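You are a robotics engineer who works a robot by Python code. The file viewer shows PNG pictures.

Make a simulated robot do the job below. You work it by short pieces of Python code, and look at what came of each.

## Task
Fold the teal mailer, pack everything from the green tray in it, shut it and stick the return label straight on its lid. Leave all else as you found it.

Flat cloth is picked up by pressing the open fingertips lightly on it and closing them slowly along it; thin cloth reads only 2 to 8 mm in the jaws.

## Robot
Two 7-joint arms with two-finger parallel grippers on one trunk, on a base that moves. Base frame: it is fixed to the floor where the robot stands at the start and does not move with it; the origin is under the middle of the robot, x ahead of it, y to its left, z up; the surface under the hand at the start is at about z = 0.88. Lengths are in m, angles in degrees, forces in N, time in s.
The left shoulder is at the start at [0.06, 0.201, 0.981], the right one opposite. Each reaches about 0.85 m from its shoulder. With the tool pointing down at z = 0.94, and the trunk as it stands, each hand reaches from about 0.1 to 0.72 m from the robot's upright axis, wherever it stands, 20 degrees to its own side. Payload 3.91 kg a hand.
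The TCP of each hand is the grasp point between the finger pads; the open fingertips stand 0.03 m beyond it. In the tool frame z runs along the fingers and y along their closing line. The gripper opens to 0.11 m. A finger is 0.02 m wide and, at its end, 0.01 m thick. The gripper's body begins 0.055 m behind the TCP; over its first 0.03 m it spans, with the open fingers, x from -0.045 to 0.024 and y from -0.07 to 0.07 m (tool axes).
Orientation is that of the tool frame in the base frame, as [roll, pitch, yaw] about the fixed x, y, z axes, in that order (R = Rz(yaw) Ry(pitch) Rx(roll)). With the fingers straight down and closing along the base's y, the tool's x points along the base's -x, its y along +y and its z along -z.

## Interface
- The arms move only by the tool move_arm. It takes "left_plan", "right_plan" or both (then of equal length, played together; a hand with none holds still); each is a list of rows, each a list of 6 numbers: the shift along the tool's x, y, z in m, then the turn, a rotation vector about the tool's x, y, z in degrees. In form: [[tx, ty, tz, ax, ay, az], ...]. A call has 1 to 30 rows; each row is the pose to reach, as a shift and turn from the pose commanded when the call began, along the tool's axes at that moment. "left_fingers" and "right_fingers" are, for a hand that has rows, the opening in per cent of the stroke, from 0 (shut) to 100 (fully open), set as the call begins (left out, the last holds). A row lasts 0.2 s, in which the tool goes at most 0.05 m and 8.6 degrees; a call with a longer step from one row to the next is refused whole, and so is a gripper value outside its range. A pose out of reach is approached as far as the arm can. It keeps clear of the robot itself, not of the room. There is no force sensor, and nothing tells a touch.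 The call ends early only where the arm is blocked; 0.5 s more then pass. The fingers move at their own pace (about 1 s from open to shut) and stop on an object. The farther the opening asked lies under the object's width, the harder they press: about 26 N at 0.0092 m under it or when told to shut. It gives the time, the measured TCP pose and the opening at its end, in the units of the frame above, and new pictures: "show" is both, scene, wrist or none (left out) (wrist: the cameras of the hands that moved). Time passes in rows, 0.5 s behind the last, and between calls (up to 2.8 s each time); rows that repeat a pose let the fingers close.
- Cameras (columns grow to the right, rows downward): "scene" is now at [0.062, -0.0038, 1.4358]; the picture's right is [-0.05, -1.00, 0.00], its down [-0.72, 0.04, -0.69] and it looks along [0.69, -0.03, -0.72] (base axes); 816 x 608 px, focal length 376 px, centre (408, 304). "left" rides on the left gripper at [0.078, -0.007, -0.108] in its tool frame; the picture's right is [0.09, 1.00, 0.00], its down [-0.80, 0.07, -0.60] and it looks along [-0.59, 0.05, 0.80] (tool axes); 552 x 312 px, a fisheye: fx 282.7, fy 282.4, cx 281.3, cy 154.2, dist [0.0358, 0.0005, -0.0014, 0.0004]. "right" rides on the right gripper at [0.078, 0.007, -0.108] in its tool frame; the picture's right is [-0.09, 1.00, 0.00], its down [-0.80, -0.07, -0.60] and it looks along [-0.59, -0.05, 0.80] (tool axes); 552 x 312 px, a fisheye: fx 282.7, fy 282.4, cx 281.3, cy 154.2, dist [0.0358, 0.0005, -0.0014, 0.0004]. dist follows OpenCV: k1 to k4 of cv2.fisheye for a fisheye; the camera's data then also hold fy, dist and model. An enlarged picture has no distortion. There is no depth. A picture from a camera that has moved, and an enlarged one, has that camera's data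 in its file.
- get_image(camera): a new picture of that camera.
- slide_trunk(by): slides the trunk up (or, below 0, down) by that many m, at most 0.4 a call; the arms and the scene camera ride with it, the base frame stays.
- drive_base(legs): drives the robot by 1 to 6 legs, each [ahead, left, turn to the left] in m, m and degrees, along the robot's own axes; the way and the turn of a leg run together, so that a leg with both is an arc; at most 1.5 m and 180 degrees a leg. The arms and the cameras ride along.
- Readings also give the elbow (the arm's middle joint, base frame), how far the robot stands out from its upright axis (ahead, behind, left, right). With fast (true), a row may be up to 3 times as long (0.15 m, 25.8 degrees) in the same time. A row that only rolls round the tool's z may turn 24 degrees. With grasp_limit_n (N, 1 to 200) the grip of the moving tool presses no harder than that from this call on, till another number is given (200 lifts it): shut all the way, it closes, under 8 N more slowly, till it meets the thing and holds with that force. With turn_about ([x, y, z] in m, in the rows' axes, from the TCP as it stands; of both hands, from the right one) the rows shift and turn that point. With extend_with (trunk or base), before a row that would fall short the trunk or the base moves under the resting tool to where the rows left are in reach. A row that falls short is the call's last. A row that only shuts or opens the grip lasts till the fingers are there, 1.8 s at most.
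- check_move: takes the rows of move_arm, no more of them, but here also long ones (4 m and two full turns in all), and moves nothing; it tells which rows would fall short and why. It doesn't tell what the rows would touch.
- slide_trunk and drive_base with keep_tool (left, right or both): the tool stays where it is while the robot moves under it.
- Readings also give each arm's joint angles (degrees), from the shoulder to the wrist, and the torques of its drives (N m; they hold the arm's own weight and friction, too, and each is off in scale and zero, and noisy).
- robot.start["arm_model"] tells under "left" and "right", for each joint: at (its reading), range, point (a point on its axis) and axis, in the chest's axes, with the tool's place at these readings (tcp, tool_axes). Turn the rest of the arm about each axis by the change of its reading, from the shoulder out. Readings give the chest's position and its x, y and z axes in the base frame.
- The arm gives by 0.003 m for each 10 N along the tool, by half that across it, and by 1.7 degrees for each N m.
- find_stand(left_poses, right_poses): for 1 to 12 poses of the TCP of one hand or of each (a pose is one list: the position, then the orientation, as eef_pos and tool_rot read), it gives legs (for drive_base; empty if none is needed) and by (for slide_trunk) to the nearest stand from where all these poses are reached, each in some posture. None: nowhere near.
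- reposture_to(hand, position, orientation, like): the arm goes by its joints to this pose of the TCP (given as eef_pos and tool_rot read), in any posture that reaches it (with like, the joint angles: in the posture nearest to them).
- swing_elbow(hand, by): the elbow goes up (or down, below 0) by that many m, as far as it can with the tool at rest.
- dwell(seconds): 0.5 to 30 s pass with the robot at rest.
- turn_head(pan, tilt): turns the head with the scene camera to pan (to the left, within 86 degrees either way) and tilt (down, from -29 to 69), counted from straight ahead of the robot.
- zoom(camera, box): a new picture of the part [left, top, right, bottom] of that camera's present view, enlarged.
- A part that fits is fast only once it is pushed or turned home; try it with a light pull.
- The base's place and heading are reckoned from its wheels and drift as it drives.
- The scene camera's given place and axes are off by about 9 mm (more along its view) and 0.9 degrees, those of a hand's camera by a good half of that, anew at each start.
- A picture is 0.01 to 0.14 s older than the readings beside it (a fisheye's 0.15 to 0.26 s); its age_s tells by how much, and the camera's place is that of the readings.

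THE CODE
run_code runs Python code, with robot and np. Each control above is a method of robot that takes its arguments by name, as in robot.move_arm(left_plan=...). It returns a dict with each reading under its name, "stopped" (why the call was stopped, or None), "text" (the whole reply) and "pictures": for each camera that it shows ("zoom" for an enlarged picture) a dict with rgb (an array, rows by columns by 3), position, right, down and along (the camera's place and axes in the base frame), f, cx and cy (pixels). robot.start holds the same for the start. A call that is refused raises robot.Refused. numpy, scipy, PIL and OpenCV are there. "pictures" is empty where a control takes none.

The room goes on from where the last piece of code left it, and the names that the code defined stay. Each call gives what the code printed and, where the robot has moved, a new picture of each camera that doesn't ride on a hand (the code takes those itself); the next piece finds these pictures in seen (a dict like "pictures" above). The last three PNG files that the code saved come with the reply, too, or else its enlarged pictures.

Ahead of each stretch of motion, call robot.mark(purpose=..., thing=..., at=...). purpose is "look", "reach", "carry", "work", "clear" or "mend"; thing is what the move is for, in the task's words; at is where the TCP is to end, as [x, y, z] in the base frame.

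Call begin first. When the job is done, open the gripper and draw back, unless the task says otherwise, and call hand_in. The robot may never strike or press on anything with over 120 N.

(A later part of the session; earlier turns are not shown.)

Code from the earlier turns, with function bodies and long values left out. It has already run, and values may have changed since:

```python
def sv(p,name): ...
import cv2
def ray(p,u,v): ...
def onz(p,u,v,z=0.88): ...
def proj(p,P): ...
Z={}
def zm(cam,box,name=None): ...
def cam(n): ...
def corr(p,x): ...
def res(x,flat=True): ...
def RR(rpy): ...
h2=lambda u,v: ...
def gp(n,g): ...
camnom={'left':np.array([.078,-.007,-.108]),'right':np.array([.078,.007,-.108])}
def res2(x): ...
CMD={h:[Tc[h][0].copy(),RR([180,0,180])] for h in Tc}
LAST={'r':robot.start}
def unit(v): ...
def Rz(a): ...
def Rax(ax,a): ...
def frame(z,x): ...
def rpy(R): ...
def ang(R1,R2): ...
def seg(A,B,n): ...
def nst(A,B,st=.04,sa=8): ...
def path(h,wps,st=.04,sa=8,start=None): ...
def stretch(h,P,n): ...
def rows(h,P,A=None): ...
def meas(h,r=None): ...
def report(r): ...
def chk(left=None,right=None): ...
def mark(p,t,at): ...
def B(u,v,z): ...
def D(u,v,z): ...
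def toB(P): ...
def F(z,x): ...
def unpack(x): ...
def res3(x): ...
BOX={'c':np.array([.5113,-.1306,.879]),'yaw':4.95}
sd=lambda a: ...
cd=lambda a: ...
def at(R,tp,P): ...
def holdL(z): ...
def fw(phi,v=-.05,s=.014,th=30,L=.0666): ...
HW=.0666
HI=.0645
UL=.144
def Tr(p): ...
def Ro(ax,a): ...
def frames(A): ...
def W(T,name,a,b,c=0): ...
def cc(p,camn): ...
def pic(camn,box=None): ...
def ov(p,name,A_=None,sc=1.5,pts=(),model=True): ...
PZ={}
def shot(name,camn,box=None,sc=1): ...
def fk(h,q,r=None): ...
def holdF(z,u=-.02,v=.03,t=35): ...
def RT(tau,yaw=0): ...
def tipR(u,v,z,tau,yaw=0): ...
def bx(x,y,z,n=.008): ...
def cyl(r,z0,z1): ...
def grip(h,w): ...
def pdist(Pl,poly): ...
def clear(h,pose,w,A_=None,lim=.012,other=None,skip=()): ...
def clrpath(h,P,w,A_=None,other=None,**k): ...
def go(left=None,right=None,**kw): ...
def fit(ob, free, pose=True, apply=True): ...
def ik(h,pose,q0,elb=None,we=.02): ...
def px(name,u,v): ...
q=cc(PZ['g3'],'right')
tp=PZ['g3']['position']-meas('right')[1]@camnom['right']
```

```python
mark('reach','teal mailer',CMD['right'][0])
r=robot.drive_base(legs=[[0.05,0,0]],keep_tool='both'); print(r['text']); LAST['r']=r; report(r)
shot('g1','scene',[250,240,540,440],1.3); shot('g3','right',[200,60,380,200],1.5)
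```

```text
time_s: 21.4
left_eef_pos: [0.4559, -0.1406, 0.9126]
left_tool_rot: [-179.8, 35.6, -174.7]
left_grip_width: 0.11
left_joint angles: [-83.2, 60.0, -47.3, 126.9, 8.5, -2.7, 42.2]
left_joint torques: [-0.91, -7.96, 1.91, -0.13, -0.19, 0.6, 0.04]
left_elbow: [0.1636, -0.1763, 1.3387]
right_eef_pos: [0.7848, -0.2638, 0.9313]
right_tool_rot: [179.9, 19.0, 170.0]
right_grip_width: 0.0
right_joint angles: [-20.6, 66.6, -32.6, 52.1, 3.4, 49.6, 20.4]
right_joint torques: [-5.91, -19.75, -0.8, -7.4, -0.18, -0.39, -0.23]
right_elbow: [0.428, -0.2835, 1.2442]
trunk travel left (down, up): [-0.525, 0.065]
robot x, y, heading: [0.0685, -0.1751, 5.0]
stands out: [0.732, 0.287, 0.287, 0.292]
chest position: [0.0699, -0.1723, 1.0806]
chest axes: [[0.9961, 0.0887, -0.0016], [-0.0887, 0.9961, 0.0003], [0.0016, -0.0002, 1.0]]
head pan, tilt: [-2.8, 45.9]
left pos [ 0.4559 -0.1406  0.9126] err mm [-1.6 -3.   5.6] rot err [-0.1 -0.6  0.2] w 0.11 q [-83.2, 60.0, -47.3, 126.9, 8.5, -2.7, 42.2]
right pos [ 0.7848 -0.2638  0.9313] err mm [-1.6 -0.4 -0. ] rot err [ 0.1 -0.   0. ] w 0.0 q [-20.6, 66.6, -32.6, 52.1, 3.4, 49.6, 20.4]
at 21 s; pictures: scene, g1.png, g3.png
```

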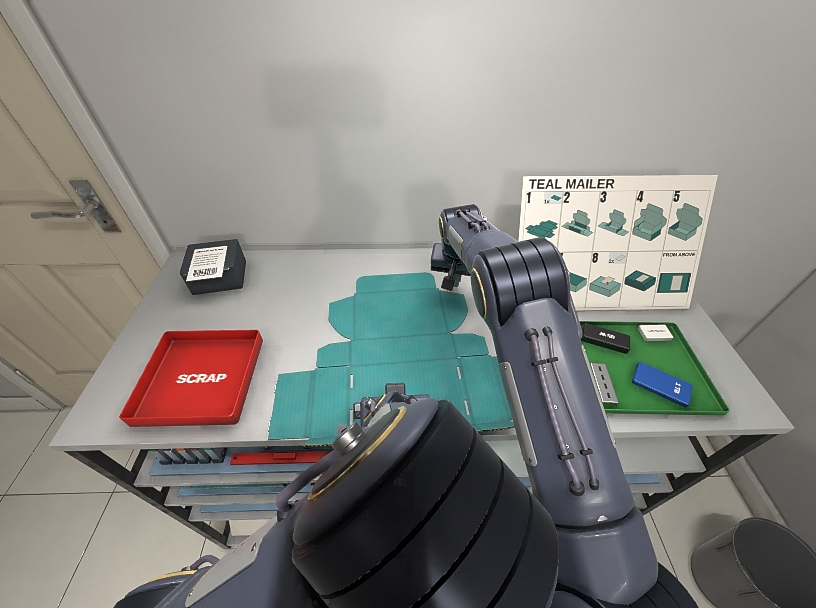

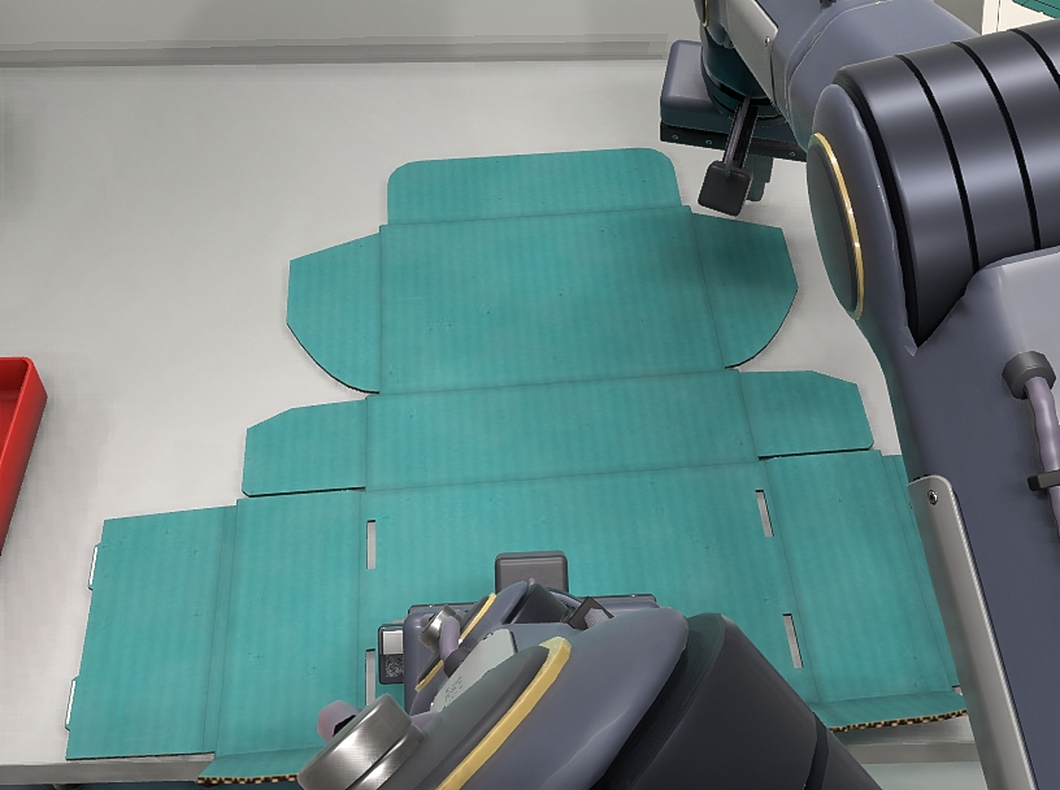

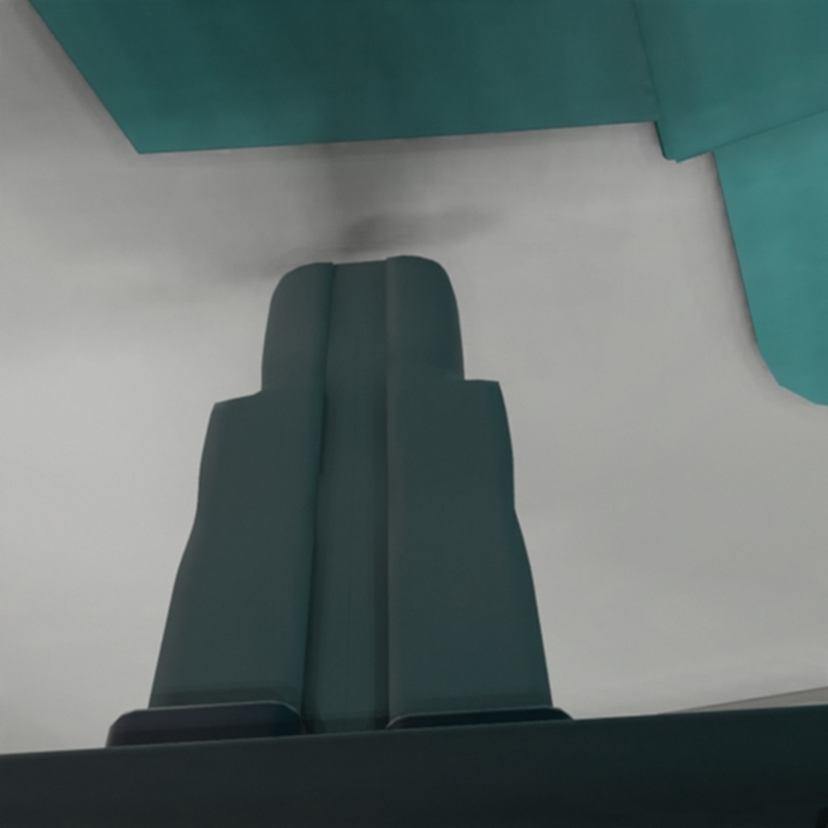

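```python
fit([('g1','inL',-.0682,HI,66,758),('g1','inL',.0682,HI,104,520),('g1','duR',.1175,-.059,781,228),('g1','duR',.063,-.059,798,287),('g1','lid',UL,-.105,690,206),('g1','duL',.1175,.059,290,261),('g1','duL',.063,.059,287,323),('g1','eBL',.049,.0693,247,429),('g1','base',.0392,-.1095,765,513),('g1','base',-.0392,-.1095,793,640),('g1','eBR',.049,-.0693,857,383)],[])
for uv in[(139,153),(655,122)]: print(toB(onz(*px('g3',*uv),.8827)))
def errs():
    for h in('left','right'):
        p=robot.get_image(camera=h)['pictures'][h]; print(h,'cam err',np.round((p['position']-meas(h)[1]@camnom[h]-CMD[h][0])*1000,1),'torq',LAST['r'][h+'_joint torques'])
errs()
st=tipR(.287,-.124,-.001,8,-15)
P=path('right',[tipR(.288,-.124,.008,8,-15)],st=.015)+path('right',[st],st=.005,start=tipR(.288,-.124,.008,8,-15))
chk(right=P+[tipR(.26,-.124,.06,5,-10),tipR(.2,-.124,.14,0,0),tipR(.11,-.124,.18,-10),tipR(.04,-.12,.175,-15),tipR(.055,-.07,.10,-15),tipR(.047,-.07,.07,-15),tipR(.02,-.07,.03,-15)])
```

```text
shift mm,deg [-2.  -1.1  0. ] {} res mm [-0.3  0.6 -0.   0.1  1.2 -0.4  1.   0.2 -0.1 -0.4 -0.6 -0.7 -1.2 -0.1 -0.4 -0.1 -0.1 -0.5  0.2 -0.   0.3  0.3]
{'c': array([ 0.498 , -0.16  ,  0.8797]), 'yaw': 7.729111035538581}
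[ 0.2598 -0.1655  0.003 ]
[ 0.2808 -0.1069  0.003 ]
left cam err [-2.1 -1.8  7.2] torq [-0.91, -7.96, 1.91, -0.13, -0.19, 0.6, 0.04]
right cam err [-2.1  0.1  1.4] torq [-5.91, -19.75, -0.8, -7.4, -0.18, -0.39, -0.23]
every row is in reach
at 21 s; pictures: scene
```

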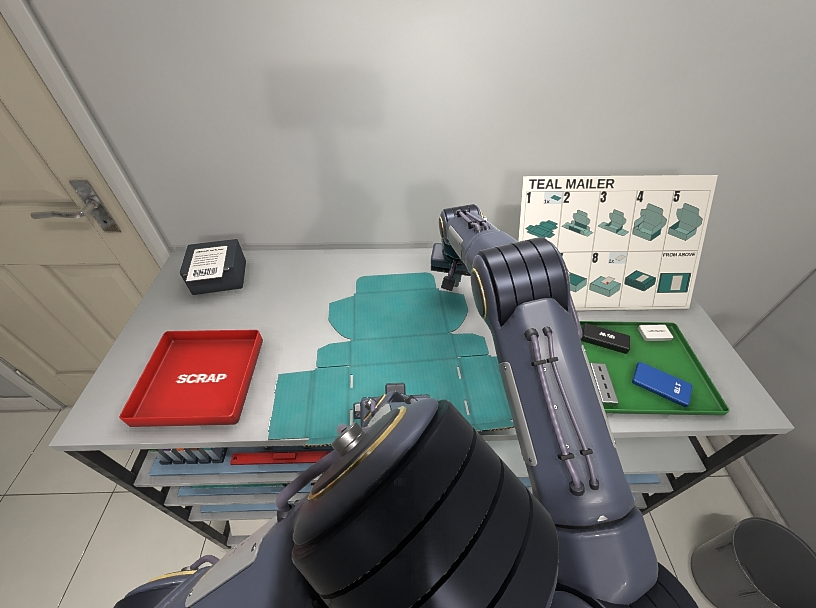

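```python
mark('reach','teal mailer',st[0])
r=go(right=P); errs()
shot('g3','right',[220,70,360,170],1.5)
```

```text
left pos [ 0.4555 -0.141   0.9128] err mm [-2.  -3.4  5.8] rot err [ 0.  -0.5  0.4] w 0.11 q [-83.4, 60.0, -47.4, 126.9, 8.6, -2.6, 42.2]
right pos [ 0.8034 -0.2441  0.9115] err mm [-1.4  0.9  1.7] rot err [ 0.1  0.2 -0.1] w 0.0 q [-11.2, 81.2, -28.3, 19.0, 5.6, 75.7, 17.7]
left cam err [-2.2 -2.5  7.9] torq [-1.08, -9.26, -1.32, -2.18, -0.03, -0.3, 0.11]
right cam err [-1.8  0.2  2.2] torq [-5.27, -19.56, -0.05, -7.03, -0.14, -0.42, -0.16]
at 23 s; pictures: scene, g3.png
```

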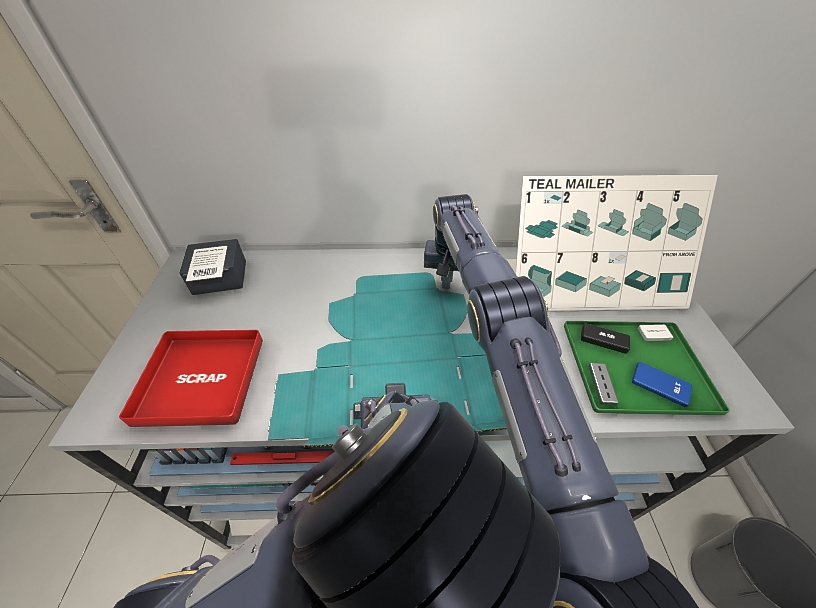

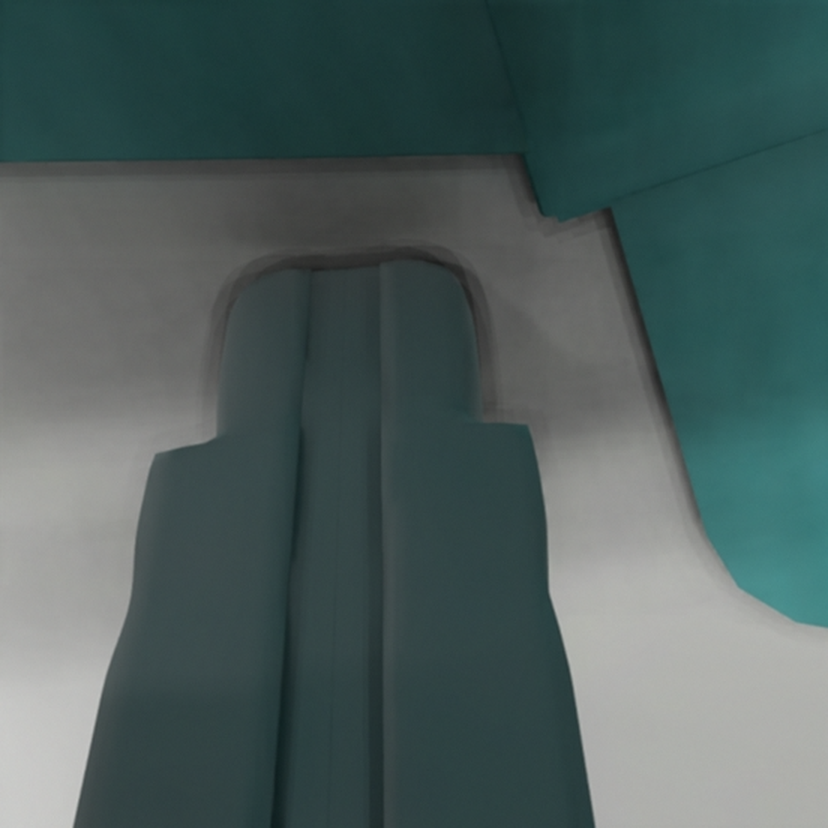

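```python
q,u,v=px('g3',345,268); tp=PZ['g3']['position']-meas('right')[1]@camnom['right']; tip=tp+meas('right')[1]@np.array([.0095,0,.03])
print('tip',toB(tip),(proj(q,tip)+.5)*1.5-.5)
for uv in[(100,160),(250,158),(345,156),(440,155),(523,154)]: print(toB(onz(*px('g3',*uv),tip[2]+.003))-toB(tip))
print(toB(CMD['right'][0]+CMD['right'][1]@np.array([.01,0,.03])))
```

```text
tip [ 0.2857 -0.1236  0.0013] [[349.3009 263.4058]]
[-0.0177 -0.0147  0.003 ]
[-0.0137 -0.0034  0.003 ]
[-0.0112  0.0038  0.003 ]
[-0.0086  0.011   0.003 ]
[-0.0064  0.0172  0.003 ]
[ 0.287 -0.124 -0.001]
at 23 s; pictures: none, as the robot has not moved
```

```python
def pol(al,R,v,tau,yaw=0): return tipR(.075+R*cd(al),v,R*sd(al),tau,yaw)
P=[tipR(.281,-.124,-.0007,8,-15),tipR(.276,-.124,-.0007,8,-15),tipR(.2725,-.124,-.0007,8,-15),tipR(.2722,-.124,.0015,8,-15)]
P+=[pol(al,R,-.124,t,y) for al,R,t,y in[(1.5,.1972,8,-15),(3.5,.1972,8,-15),(6.5,.1971,7,-15),(11,.1967,6,-14),(17,.1953,4,-13),(24,.193,2,-11),(32,.1895,0,-9),(41,.1855,-2,-6),(50,.181,-4,-3)]]
mark('work','teal mailer',P[-1][0])
r=go(right=P); errs()
shot('g3','right',[0,0,552,312],1.5); shot('g2','left',[0,0,552,312],1.5)
```

```text
left pos [ 0.4558 -0.1407  0.9129] err mm [-1.7 -3.1  5.9] rot err [ 0.  -0.4  0.3] w 0.1101 q [-83.2, 59.8, -47.3, 127.0, 8.5, -2.6, 42.1]
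right pos [ 0.7148 -0.2549  1.046 ] err mm [-1.5  1.3 -1.6] rot err [ 0.1  0.  -0.2] w 0.0 q [-19.1, 60.6, -26.2, 37.3, 3.1, 90.7, 5.4]
left cam err [-0.9 -2.5  7.1] torq [-1.17, -9.63, -1.99, -2.13, 0.01, -0.36, 0.14]
right cam err [-1.9  2.   0.3] torq [-6.14, -18.59, 0.05, -7.74, 0.0, 0.19, -0.13]
at 26 s; pictures: scene, g3.png, g2.png
```

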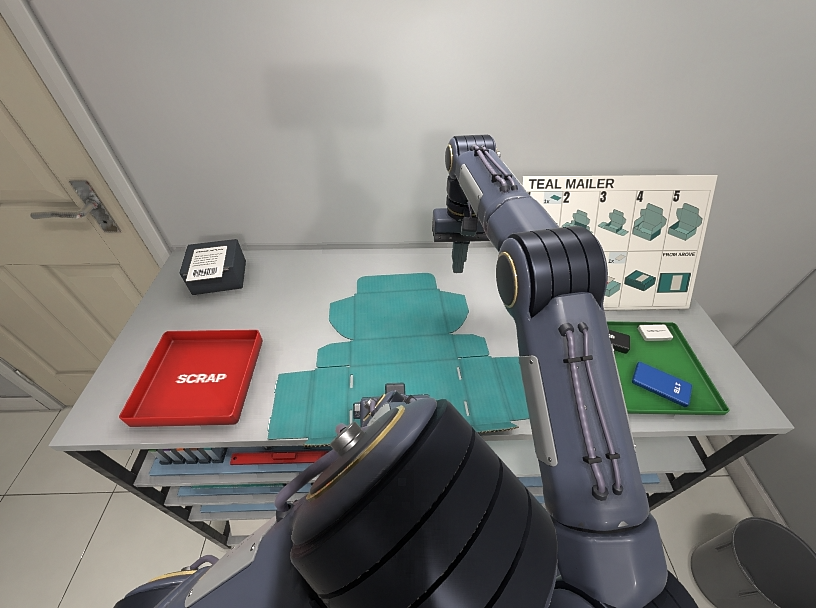

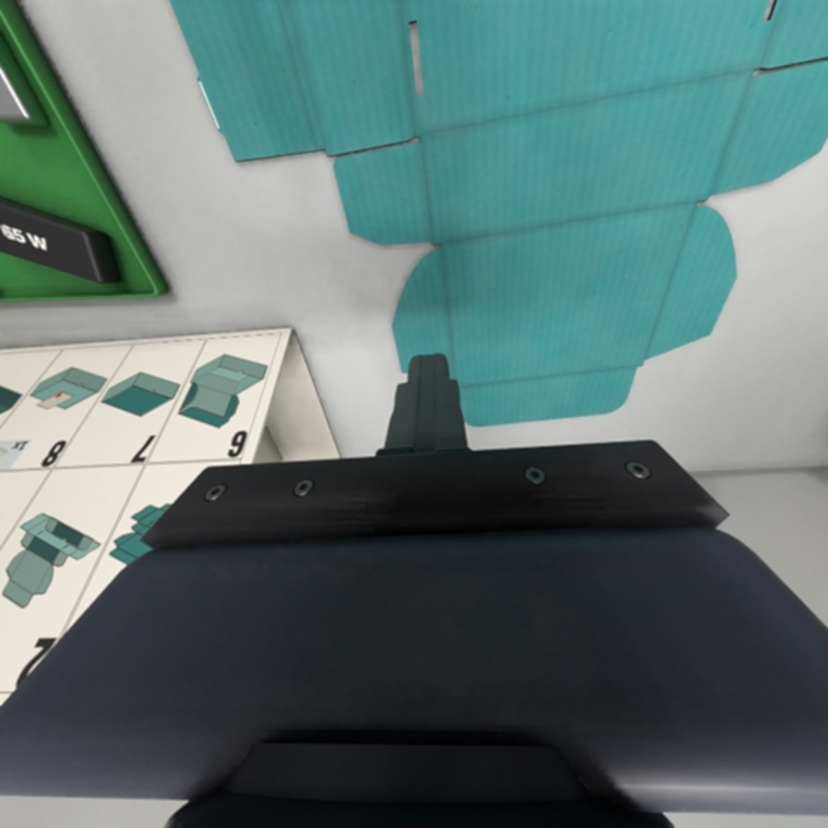

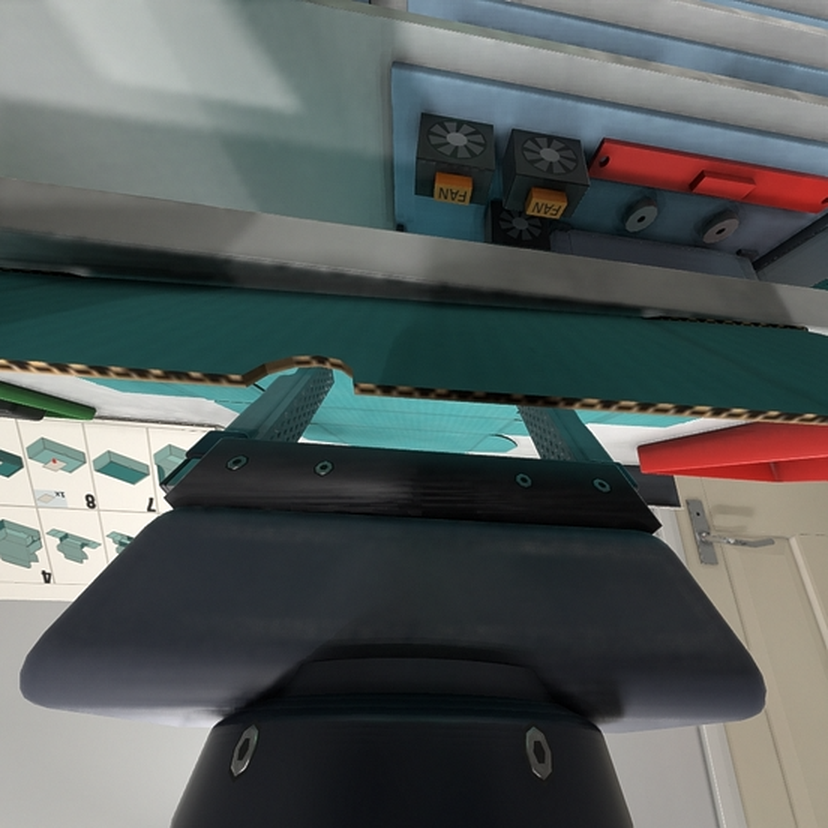

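```python
old=PZ['g1']['rgb'].copy(); oldp=PZ['g1']
shot('g1','scene',[250,240,540,440],1.3)
a=cv2.cvtColor(old,cv2.COLOR_RGB2GRAY).astype(np.float32); b=cv2.cvtColor(PZ['g1']['rgb'],cv2.COLOR_RGB2GRAY).astype(np.float32)
for nm,(u,v) in dict(duR=(781,228),lidL=(380,226),duL=(290,261),eBL=(247,429),inL=(104,520),slotR=(765,513),red=(36,362)).items():
    u=int(u/1.3);v=int(v/1.3); w=24
    print(nm,cv2.phaseCorrelate(a[v-w:v+w,u-w:u+w].copy(),b[v-w:v+w,u-w:u+w].copy(),cv2.createHanningWindow((2*w,2*w),cv2.CV_32F)))
```

```text
duR ((1.920899163228917, 1.71311134929703), 0.9243951216340065)
lidL ((1.9042604260464273, -0.07556795863271049), 0.9415121406523718)
duL ((1.4644800595384915, 0.12241942501664127), 0.9531061518937349)
eBL ((0.32191824899800636, 0.022487772764751668), 0.9817051957878802)
inL ((0.23254345780206265, -0.8056703744733014), 1.0204400167697005)
slotR ((0.2894933982112704, 2.116102158948685), 0.7621127764383951)
red ((-0.5977906410031473, -0.2195939588347926), 1.013820844805903)
at 26 s; pictures: g1.png
```

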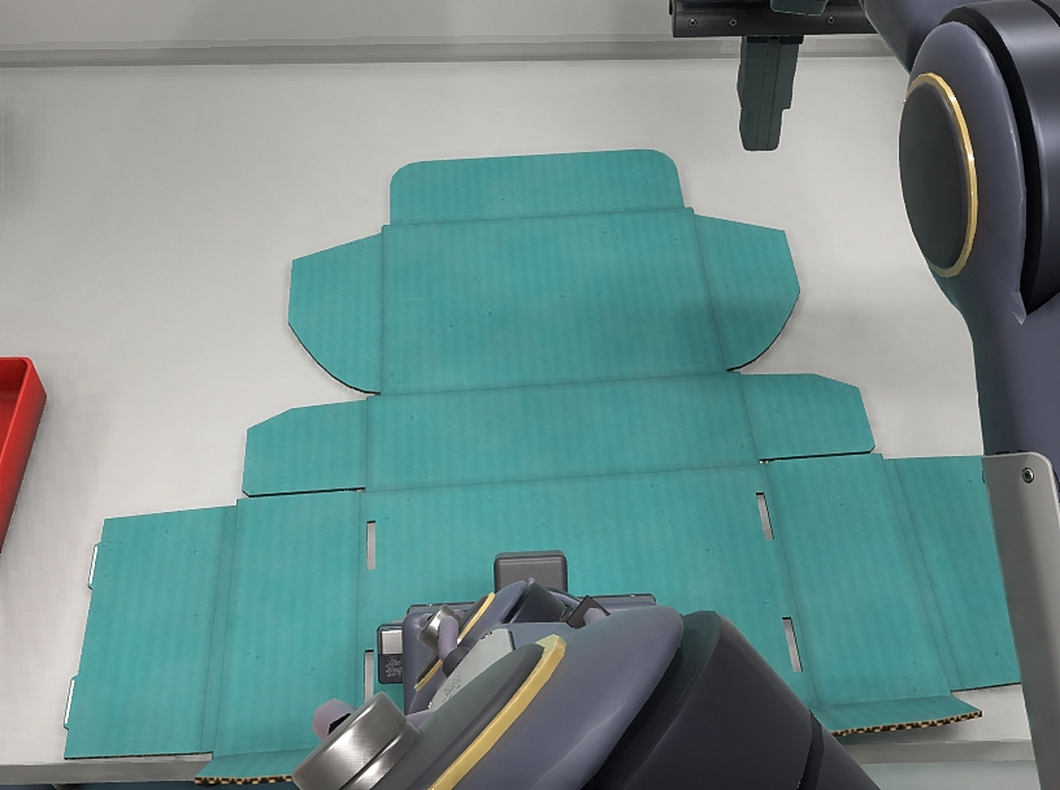

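```python
fit([('g1','inL',-.0682,HI,65,757),('g1','inL',.0682,HI,105,519),('g1','duR',.1175,-.059,784,230),('g1','duR',.063,-.059,800,290),('g1','lid',UL,-.105,693,208),('g1','duL',.1175,.059,293,261),('g1','duL',.063,.059,289,323),('g1','eBL',.049,.0693,248,429),('g1','base',.0392,-.1095,765,516),('g1','base',-.0392,-.1095,793,644),('g1','eBR',.049,-.0693,859,386)],[])
def padpose(P,ndir,tilt,finger=1,w=.11,roll=0):
    # pad of finger (+1/-1) at world point P; ndir: box-frame yaw (deg) of the direction the pad faces; tilt>0: pad faces upward
    n=Rz(BOX['yaw']+ndir)@np.array([cd(tilt),0,sd(tilt)]); z=Rz(BOX['yaw']+ndir)@np.array([sd(tilt),0,-cd(tilt)])
    y=-finger*n; R=np.stack([np.cross(y,z),y,z],1)@Rax((0,1,0),roll)
    return at(R,(0,finger*w/2,.03),P)
st=padpose(B(.284,-.127,.0002),160.5,4.5)
pre=(st[0]+[0,0,.012],st[1])
P=path('right',[pre],st=.03)+path('right',[st],st=.005,start=pre)
clrpath('right',P,.11,lim=.004); chk(right=P)
hl1=(CMD['left'][0]+[0,0,-.002],CMD['left'][1])
mark('mend','teal mailer',st[0])
r=go([tuple(CMD['left'])]*(len(P)-1)+[hl1],P,rf=100); errs()
shot('g3','right',[340,40,480,160],1.5)
```

```text
shift mm,deg [-1.2 -0.2 -0.4] {} res mm [-0.5  0.6 -0.3  0.2  1.3 -0.3  1.5 -0.1 -0.1 -0.6 -1.  -0.8 -1.3 -0.1 -0.4 -0.1  0.4 -0.5  0.1 -0.2  0.4  0.4]
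{'c': array([ 0.4968, -0.1602,  0.8797]), 'yaw': 7.311242872179761}
right 15 {'f+:table': 3}
right 16 {'f+:table': -1}
every row is in reach
left pos [ 0.4558 -0.1406  0.9128] err mm [-1.7 -3.   7.8] rot err [ 0.1 -0.5  0.4] w 0.1101 q [-83.3, 60.0, -47.4, 127.0, 8.5, -2.7, 42.2]
right pos [ 0.7425 -0.238   0.9151] err mm [-0.8  0.9  1. ] rot err [-0.2  0.1  0.1] w 0.1096 q [-17.0, 76.4, -37.8, 32.6, 18.3, 81.8, 108.7]
left cam err [-0.9 -2.2  8.7] torq [-1.61, -8.82, -0.84, -1.95, 0.07, -0.14, 0.21]
right cam err [-2.6  0.5  2. ] torq [-6.67, -20.81, -0.8, -6.84, 0.06, -0.14, -0.21]
at 30 s; pictures: scene, g3.png
```

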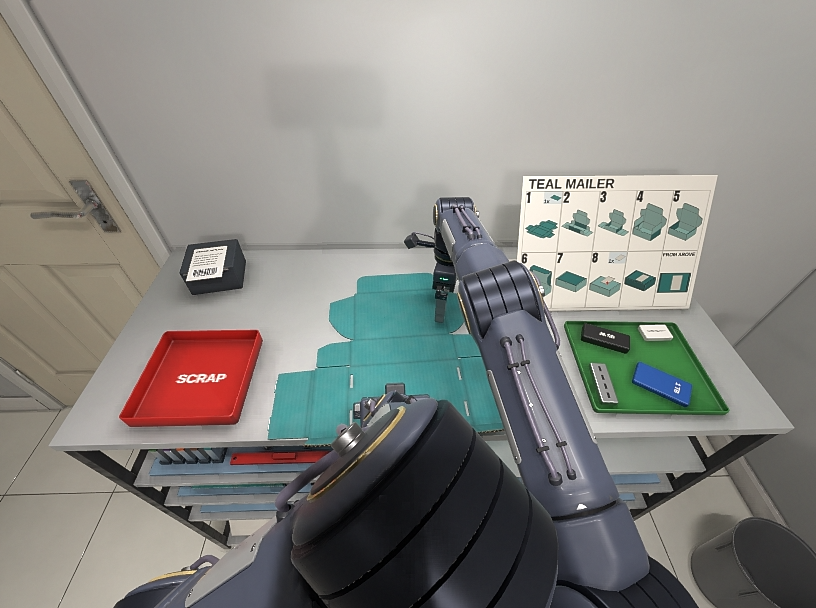

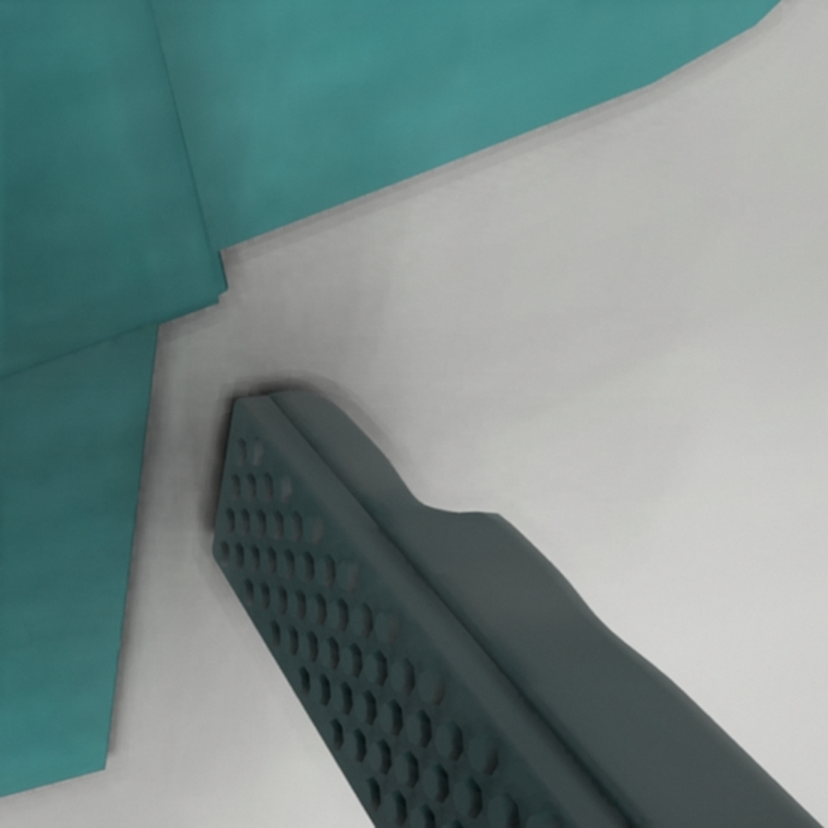

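```python
def gap(name,h,finger,cor,edge,w=.11,hz=.003):
    p=PZ[name]; R=meas(h)[1]; tp=p['position']-R@camnom[h]
    C_=[onz(*px(name,*uv),(tp+R@np.array([0,finger*w/2,.03]))[2]) for uv in cor]
    print('corners in tool',[np.round((c-tp)@R*1000,1) for c in C_]); c=np.mean(C_,0); n=-finger*R[:,1]; n=unit([n[0],n[1],0])
    for uv in edge:
        e=onz(*px(name,*uv),c[2]+hz); print('along x %.1f gap %.1f'%((e-c)@R[:,0]*1000,(e-c)@n*1000),toB(e))
    print('pad',toB(c))
gap('g3','right',1,[(234,400),(212,548)],[(157,330),(146,430),(132,560),(106,768)],hz=.0023)
```

```text
corners in tool [array([ 9.2, 55.5, 29.9]), array([-9.3, 55.6, 30. ])]
along x 18.4 gap 9.6 [ 0.279  -0.1058  0.0044]
along x 7.3 gap 9.5 [ 0.2754 -0.1164  0.0044]
along x -9.1 gap 9.5 [ 0.27   -0.1319  0.0044]
along x -41.0 gap 9.8 [ 0.2591 -0.1618  0.0044]
pad [ 0.2819 -0.1264  0.0021]
at 30 s; pictures: none, as the robot has not moved
```

```python
p0,R0=CMD['right']; dd=D(cd(155),sd(155),0)
P=[(p0+dd*s+[0,0,-.0006],R0) for s in(.006,.0095,.012)]
mark('work','teal mailer',P[-1][0])
r=go(right=P); errs()
shot('g3','right',[340,40,480,160],1.5)
```

```text
left pos [ 0.4539 -0.1394  0.9131] err mm [-3.6 -1.8  8.1] rot err [ 0.  -0.5  0.3] w 0.11 q [-83.3, 60.0, -47.2, 127.1, 8.6, -2.9, 42.2]
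right pos [ 0.7317 -0.2347  0.9151] err mm [-0.2  0.6  1.6] rot err [-0.4 -0.3 -0. ] w 0.1101 q [-20.0, 74.5, -40.2, 39.2, 20.3, 78.0, 107.6]
left cam err [-1.6 -1.9 10.6] torq [-0.46, -8.55, -1.13, -2.82, 0.01, -0.39, 0.13]
right cam err [-1.3  0.2  1.1] torq [-7.69, -18.89, 0.09, -5.0, 0.49, 1.46, -0.21]
at 31 s; pictures: scene, g3.png
```

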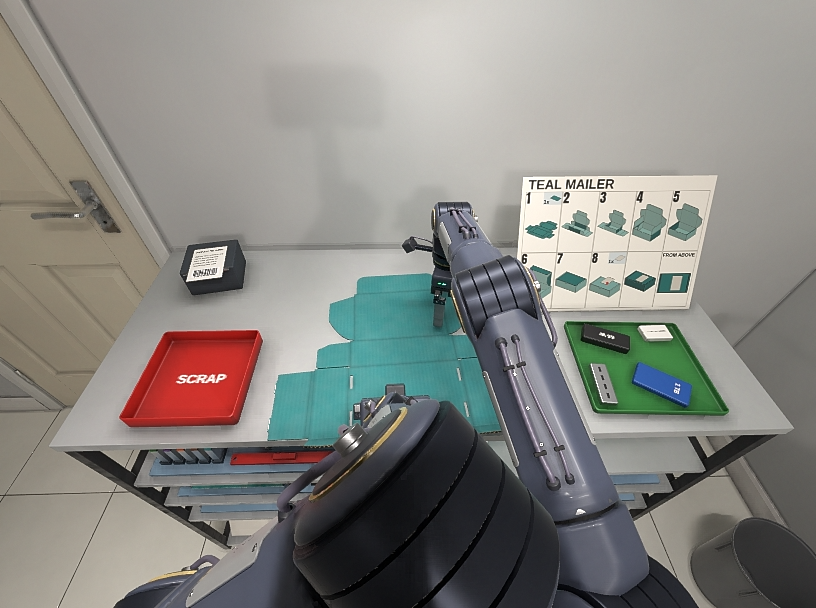

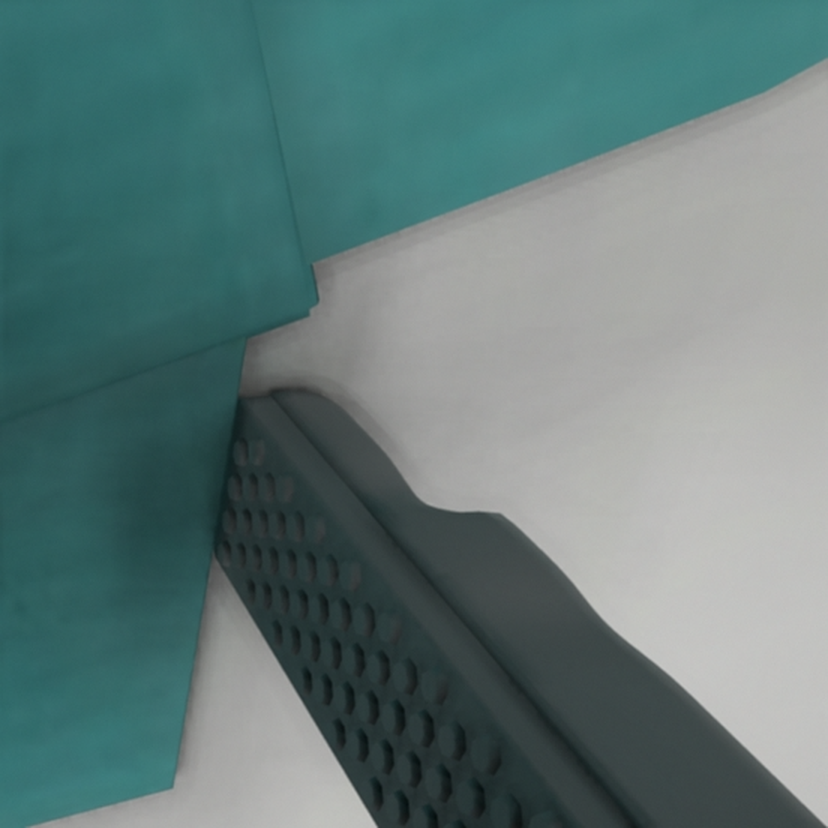

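```python
gap('g3','right',1,[(234,400),(212,548)],[(246,340),(205,600),(174,787)],hz=.0023)
shot('g4','right',[355,85,405,135],1.5)
```

```text
corners in tool [array([ 9.5, 55.7, 29.9]), array([-9. , 55.9, 30. ])]
along x 16.8 gap 0.5 [ 0.278  -0.1058  0.0033]
along x -15.0 gap 0.4 [ 0.2675 -0.1359  0.0033]
along x -44.5 gap 0.5 [ 0.2575 -0.1636  0.0033]
pad [ 0.2729 -0.1219  0.001 ]
at 31 s; pictures: g4.png
```

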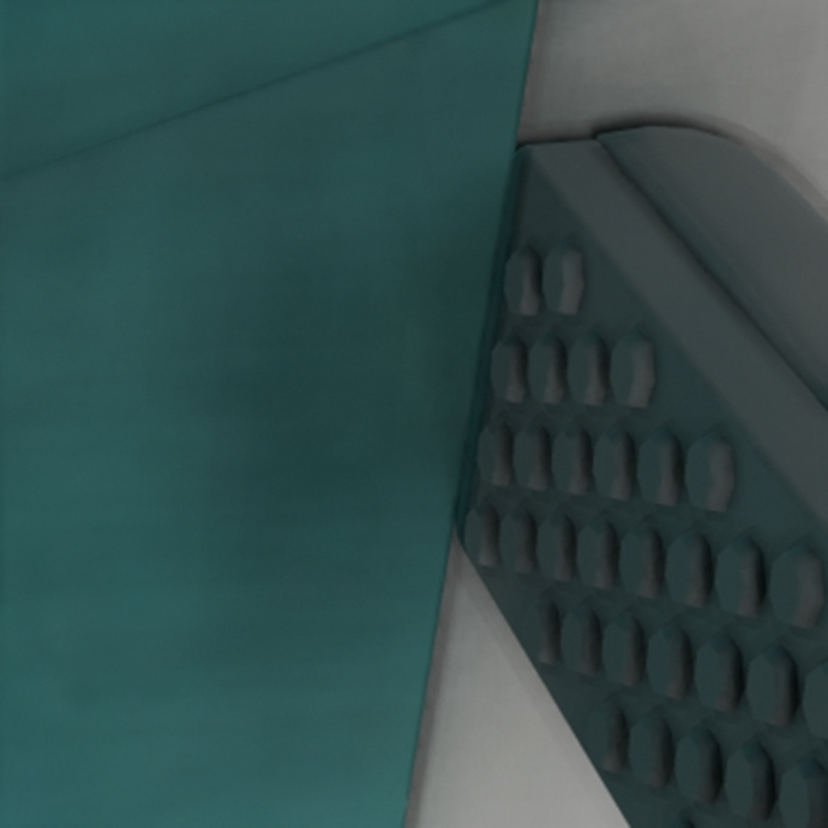

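```python
p0,R0=CMD['right']
P=[(p0+dd*s/1000/cd(25)+[0,0,z/1000],R0) for z,s in[(2,.4),(5,.9),(10,1.6),(16,2.5),(23,3.6),(31,5.0)]]
mark('work','teal mailer',P[-1][0])
r=go(right=P); errs()
shot('g3','right',[300,20,500,180],1.5)
```

```text
left pos [ 0.4536 -0.1396  0.913 ] err mm [-3.9 -2.   8. ] rot err [ 0.  -0.5  0.3] w 0.1101 q [-83.2, 60.1, -47.2, 127.0, 8.6, -2.8, 42.2]
right pos [ 0.7256 -0.2324  0.945 ] err mm [-1.1  1.2  0.5] rot err [-0.2  0.2  0.1] w 0.1096 q [-21.4, 71.7, -40.4, 39.7, 19.7, 81.2, 107.9]
left cam err [-1.8 -2.  10.6] torq [-1.14, -9.31, -1.83, -2.41, 0.0, -0.29, 0.14]
right cam err [-3.2  1.2  1.8] torq [-5.6, -19.67, -1.05, -7.21, -0.03, 0.17, -0.15]
at 32 s; pictures: scene, g3.png
```

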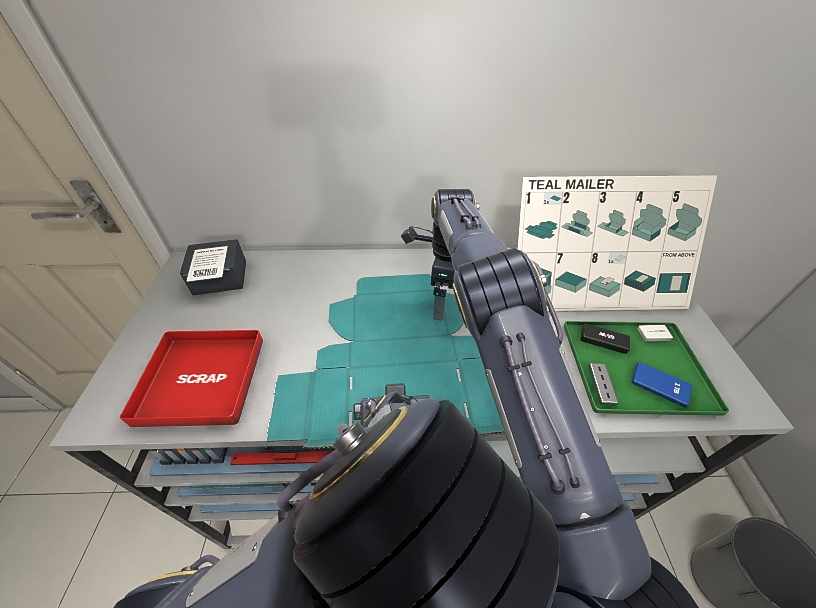

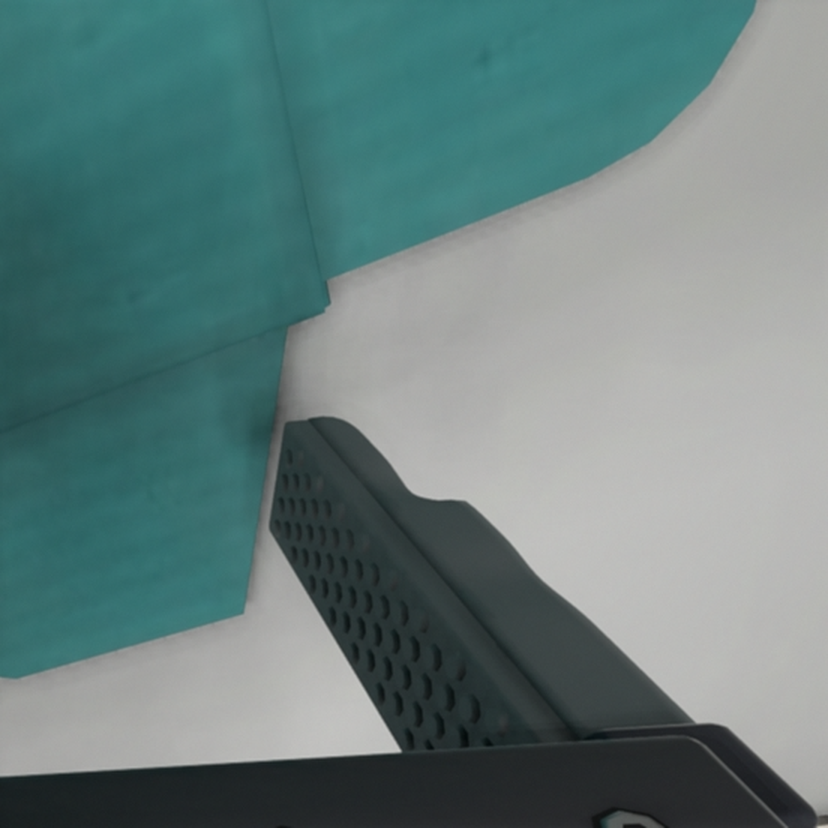

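```python
def shifts(name,box,P,w=24):
    old=PZ[name]['rgb'].copy(); sc=PZ[name]['sc']; shot(name,PZ[name]['cam'],box,sc)
    a=cv2.cvtColor(old,cv2.COLOR_RGB2GRAY).astype(np.float32); b=cv2.cvtColor(PZ[name]['rgb'],cv2.COLOR_RGB2GRAY).astype(np.float32)
    for nm,(u,v) in P.items():
        u=int(u/sc);v=int(v/sc)
        print(nm,np.round(cv2.phaseCorrelate(a[v-w:v+w,u-w:u+w].copy(),b[v-w:v+w,u-w:u+w].copy(),cv2.createHanningWindow((2*w,2*w),cv2.CV_32F))[0],1))
shifts('g1',[250,240,540,440],dict(lidL=(383,226),duL=(293,261),eBL=(247,429),inL=(104,520),slotR=(765,516),red=(36,362)))
for uv in[(289,327),(244,612)]: print(toB(onz(*px('g3',*uv),.8835)))
shot('g2','left',[0,0,552,312],1.5)
fit([('g2','front',-HW,None,100,372),('g2','front',-HW,None,420,393),('g2','front',-HW,None,700,411)],['front'],pose=False,apply=False)
```

```text
lidL [-0.7  3.5]
duL [-0.7  3.1]
eBL [-0.9  3.4]
inL [-1.3  4.2]
slotR [-0.6  4.3]
red [0.8 0.6]
[ 0.2764 -0.1064  0.0038]
[ 0.2551 -0.1657  0.0038]
shift mm,deg [-0. -0.  0.] {'front': 58.0} res mm [-0.1 -0.   0.1]
at 32 s; pictures: g1.png, g2.png
```

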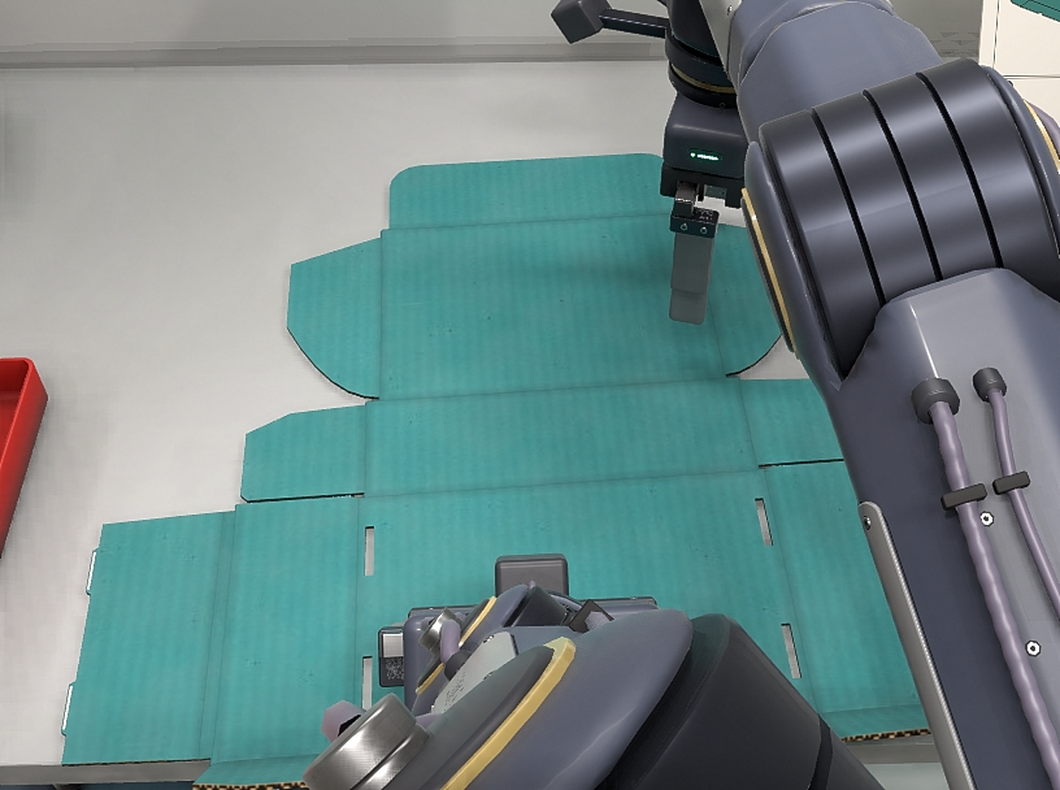

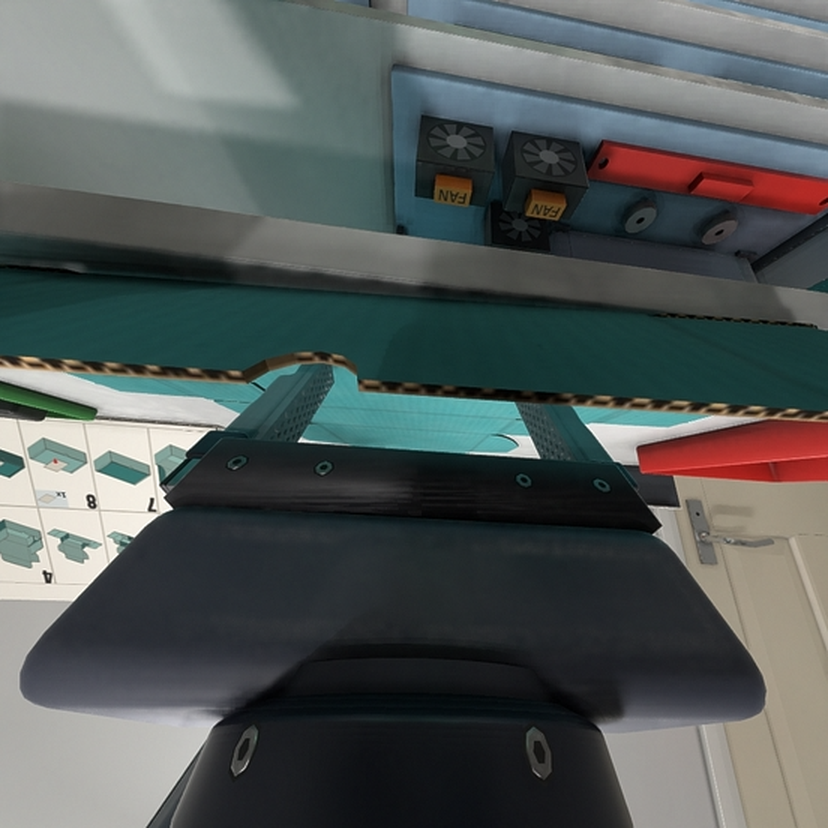

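```python
p1=CMD['right'][0].copy(); base=p0-dd*.003   # p0: pose with preload of the last try
P=[(base+[0,0,.018],R0),(base+[0,0,.006],R0),(base+[0,0,.0003],R0)]
mark('mend','teal mailer',P[-1][0])
r=go(right=P); errs()
shot('g3','right',[340,40,480,160],1.5)
mark('work','teal mailer',P[-1][0])
r=go(right=[P[-1]]*2,rf=72,grasp_limit_n=5); errs()
shot('g4','right',[340,40,480,160],1.5)
```

```text
left pos [ 0.454  -0.1397  0.913 ] err mm [-3.5 -2.1  8. ] rot err [-0.  -0.6  0.2] w 0.1101 q [-83.2, 60.1, -47.2, 127.0, 8.6, -2.9, 42.2]
right pos [ 0.7329 -0.2363  0.9141] err mm [-1.9 -0.1  0.3] rot err [-0.2 -0.1  0.2] w 0.1096 q [-19.1, 75.1, -39.7, 37.3, 20.0, 79.3, 107.7]
left cam err [-1.5 -2.3 10.6] torq [-0.69, -8.87, -1.29, -2.35, 0.04, -0.31, 0.15]
right cam err [-1.9  0.9  2.9] torq [-5.83, -19.08, -0.99, -5.78, -0.03, 0.18, -0.22]
left pos [ 0.4536 -0.1397  0.913 ] err mm [-3.9 -2.1  8. ] rot err [ 0.  -0.3  0.2] w 0.1101 q [-83.2, 60.0, -47.2, 127.1, 8.6, -2.7, 42.2]
right pos [ 0.7351 -0.2374  0.9151] err mm [ 0.3 -1.2  1.3] rot err [ 0.1 -0.5 -0.3] w 0.0808 q [-19.0, 74.9, -39.6, 37.7, 20.1, 78.4, 107.8]
left cam err [-3.9 -3.1  9.6] torq [-0.91, -8.65, -1.87, -2.77, 0.03, -0.46, 0.15]
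right cam err [-0.3 -2.4  0.5] torq [-7.53, -19.71, 0.12, -5.39, 0.44, 1.32, -0.24]
at 37 s; pictures: scene, g3.png, g4.png
```

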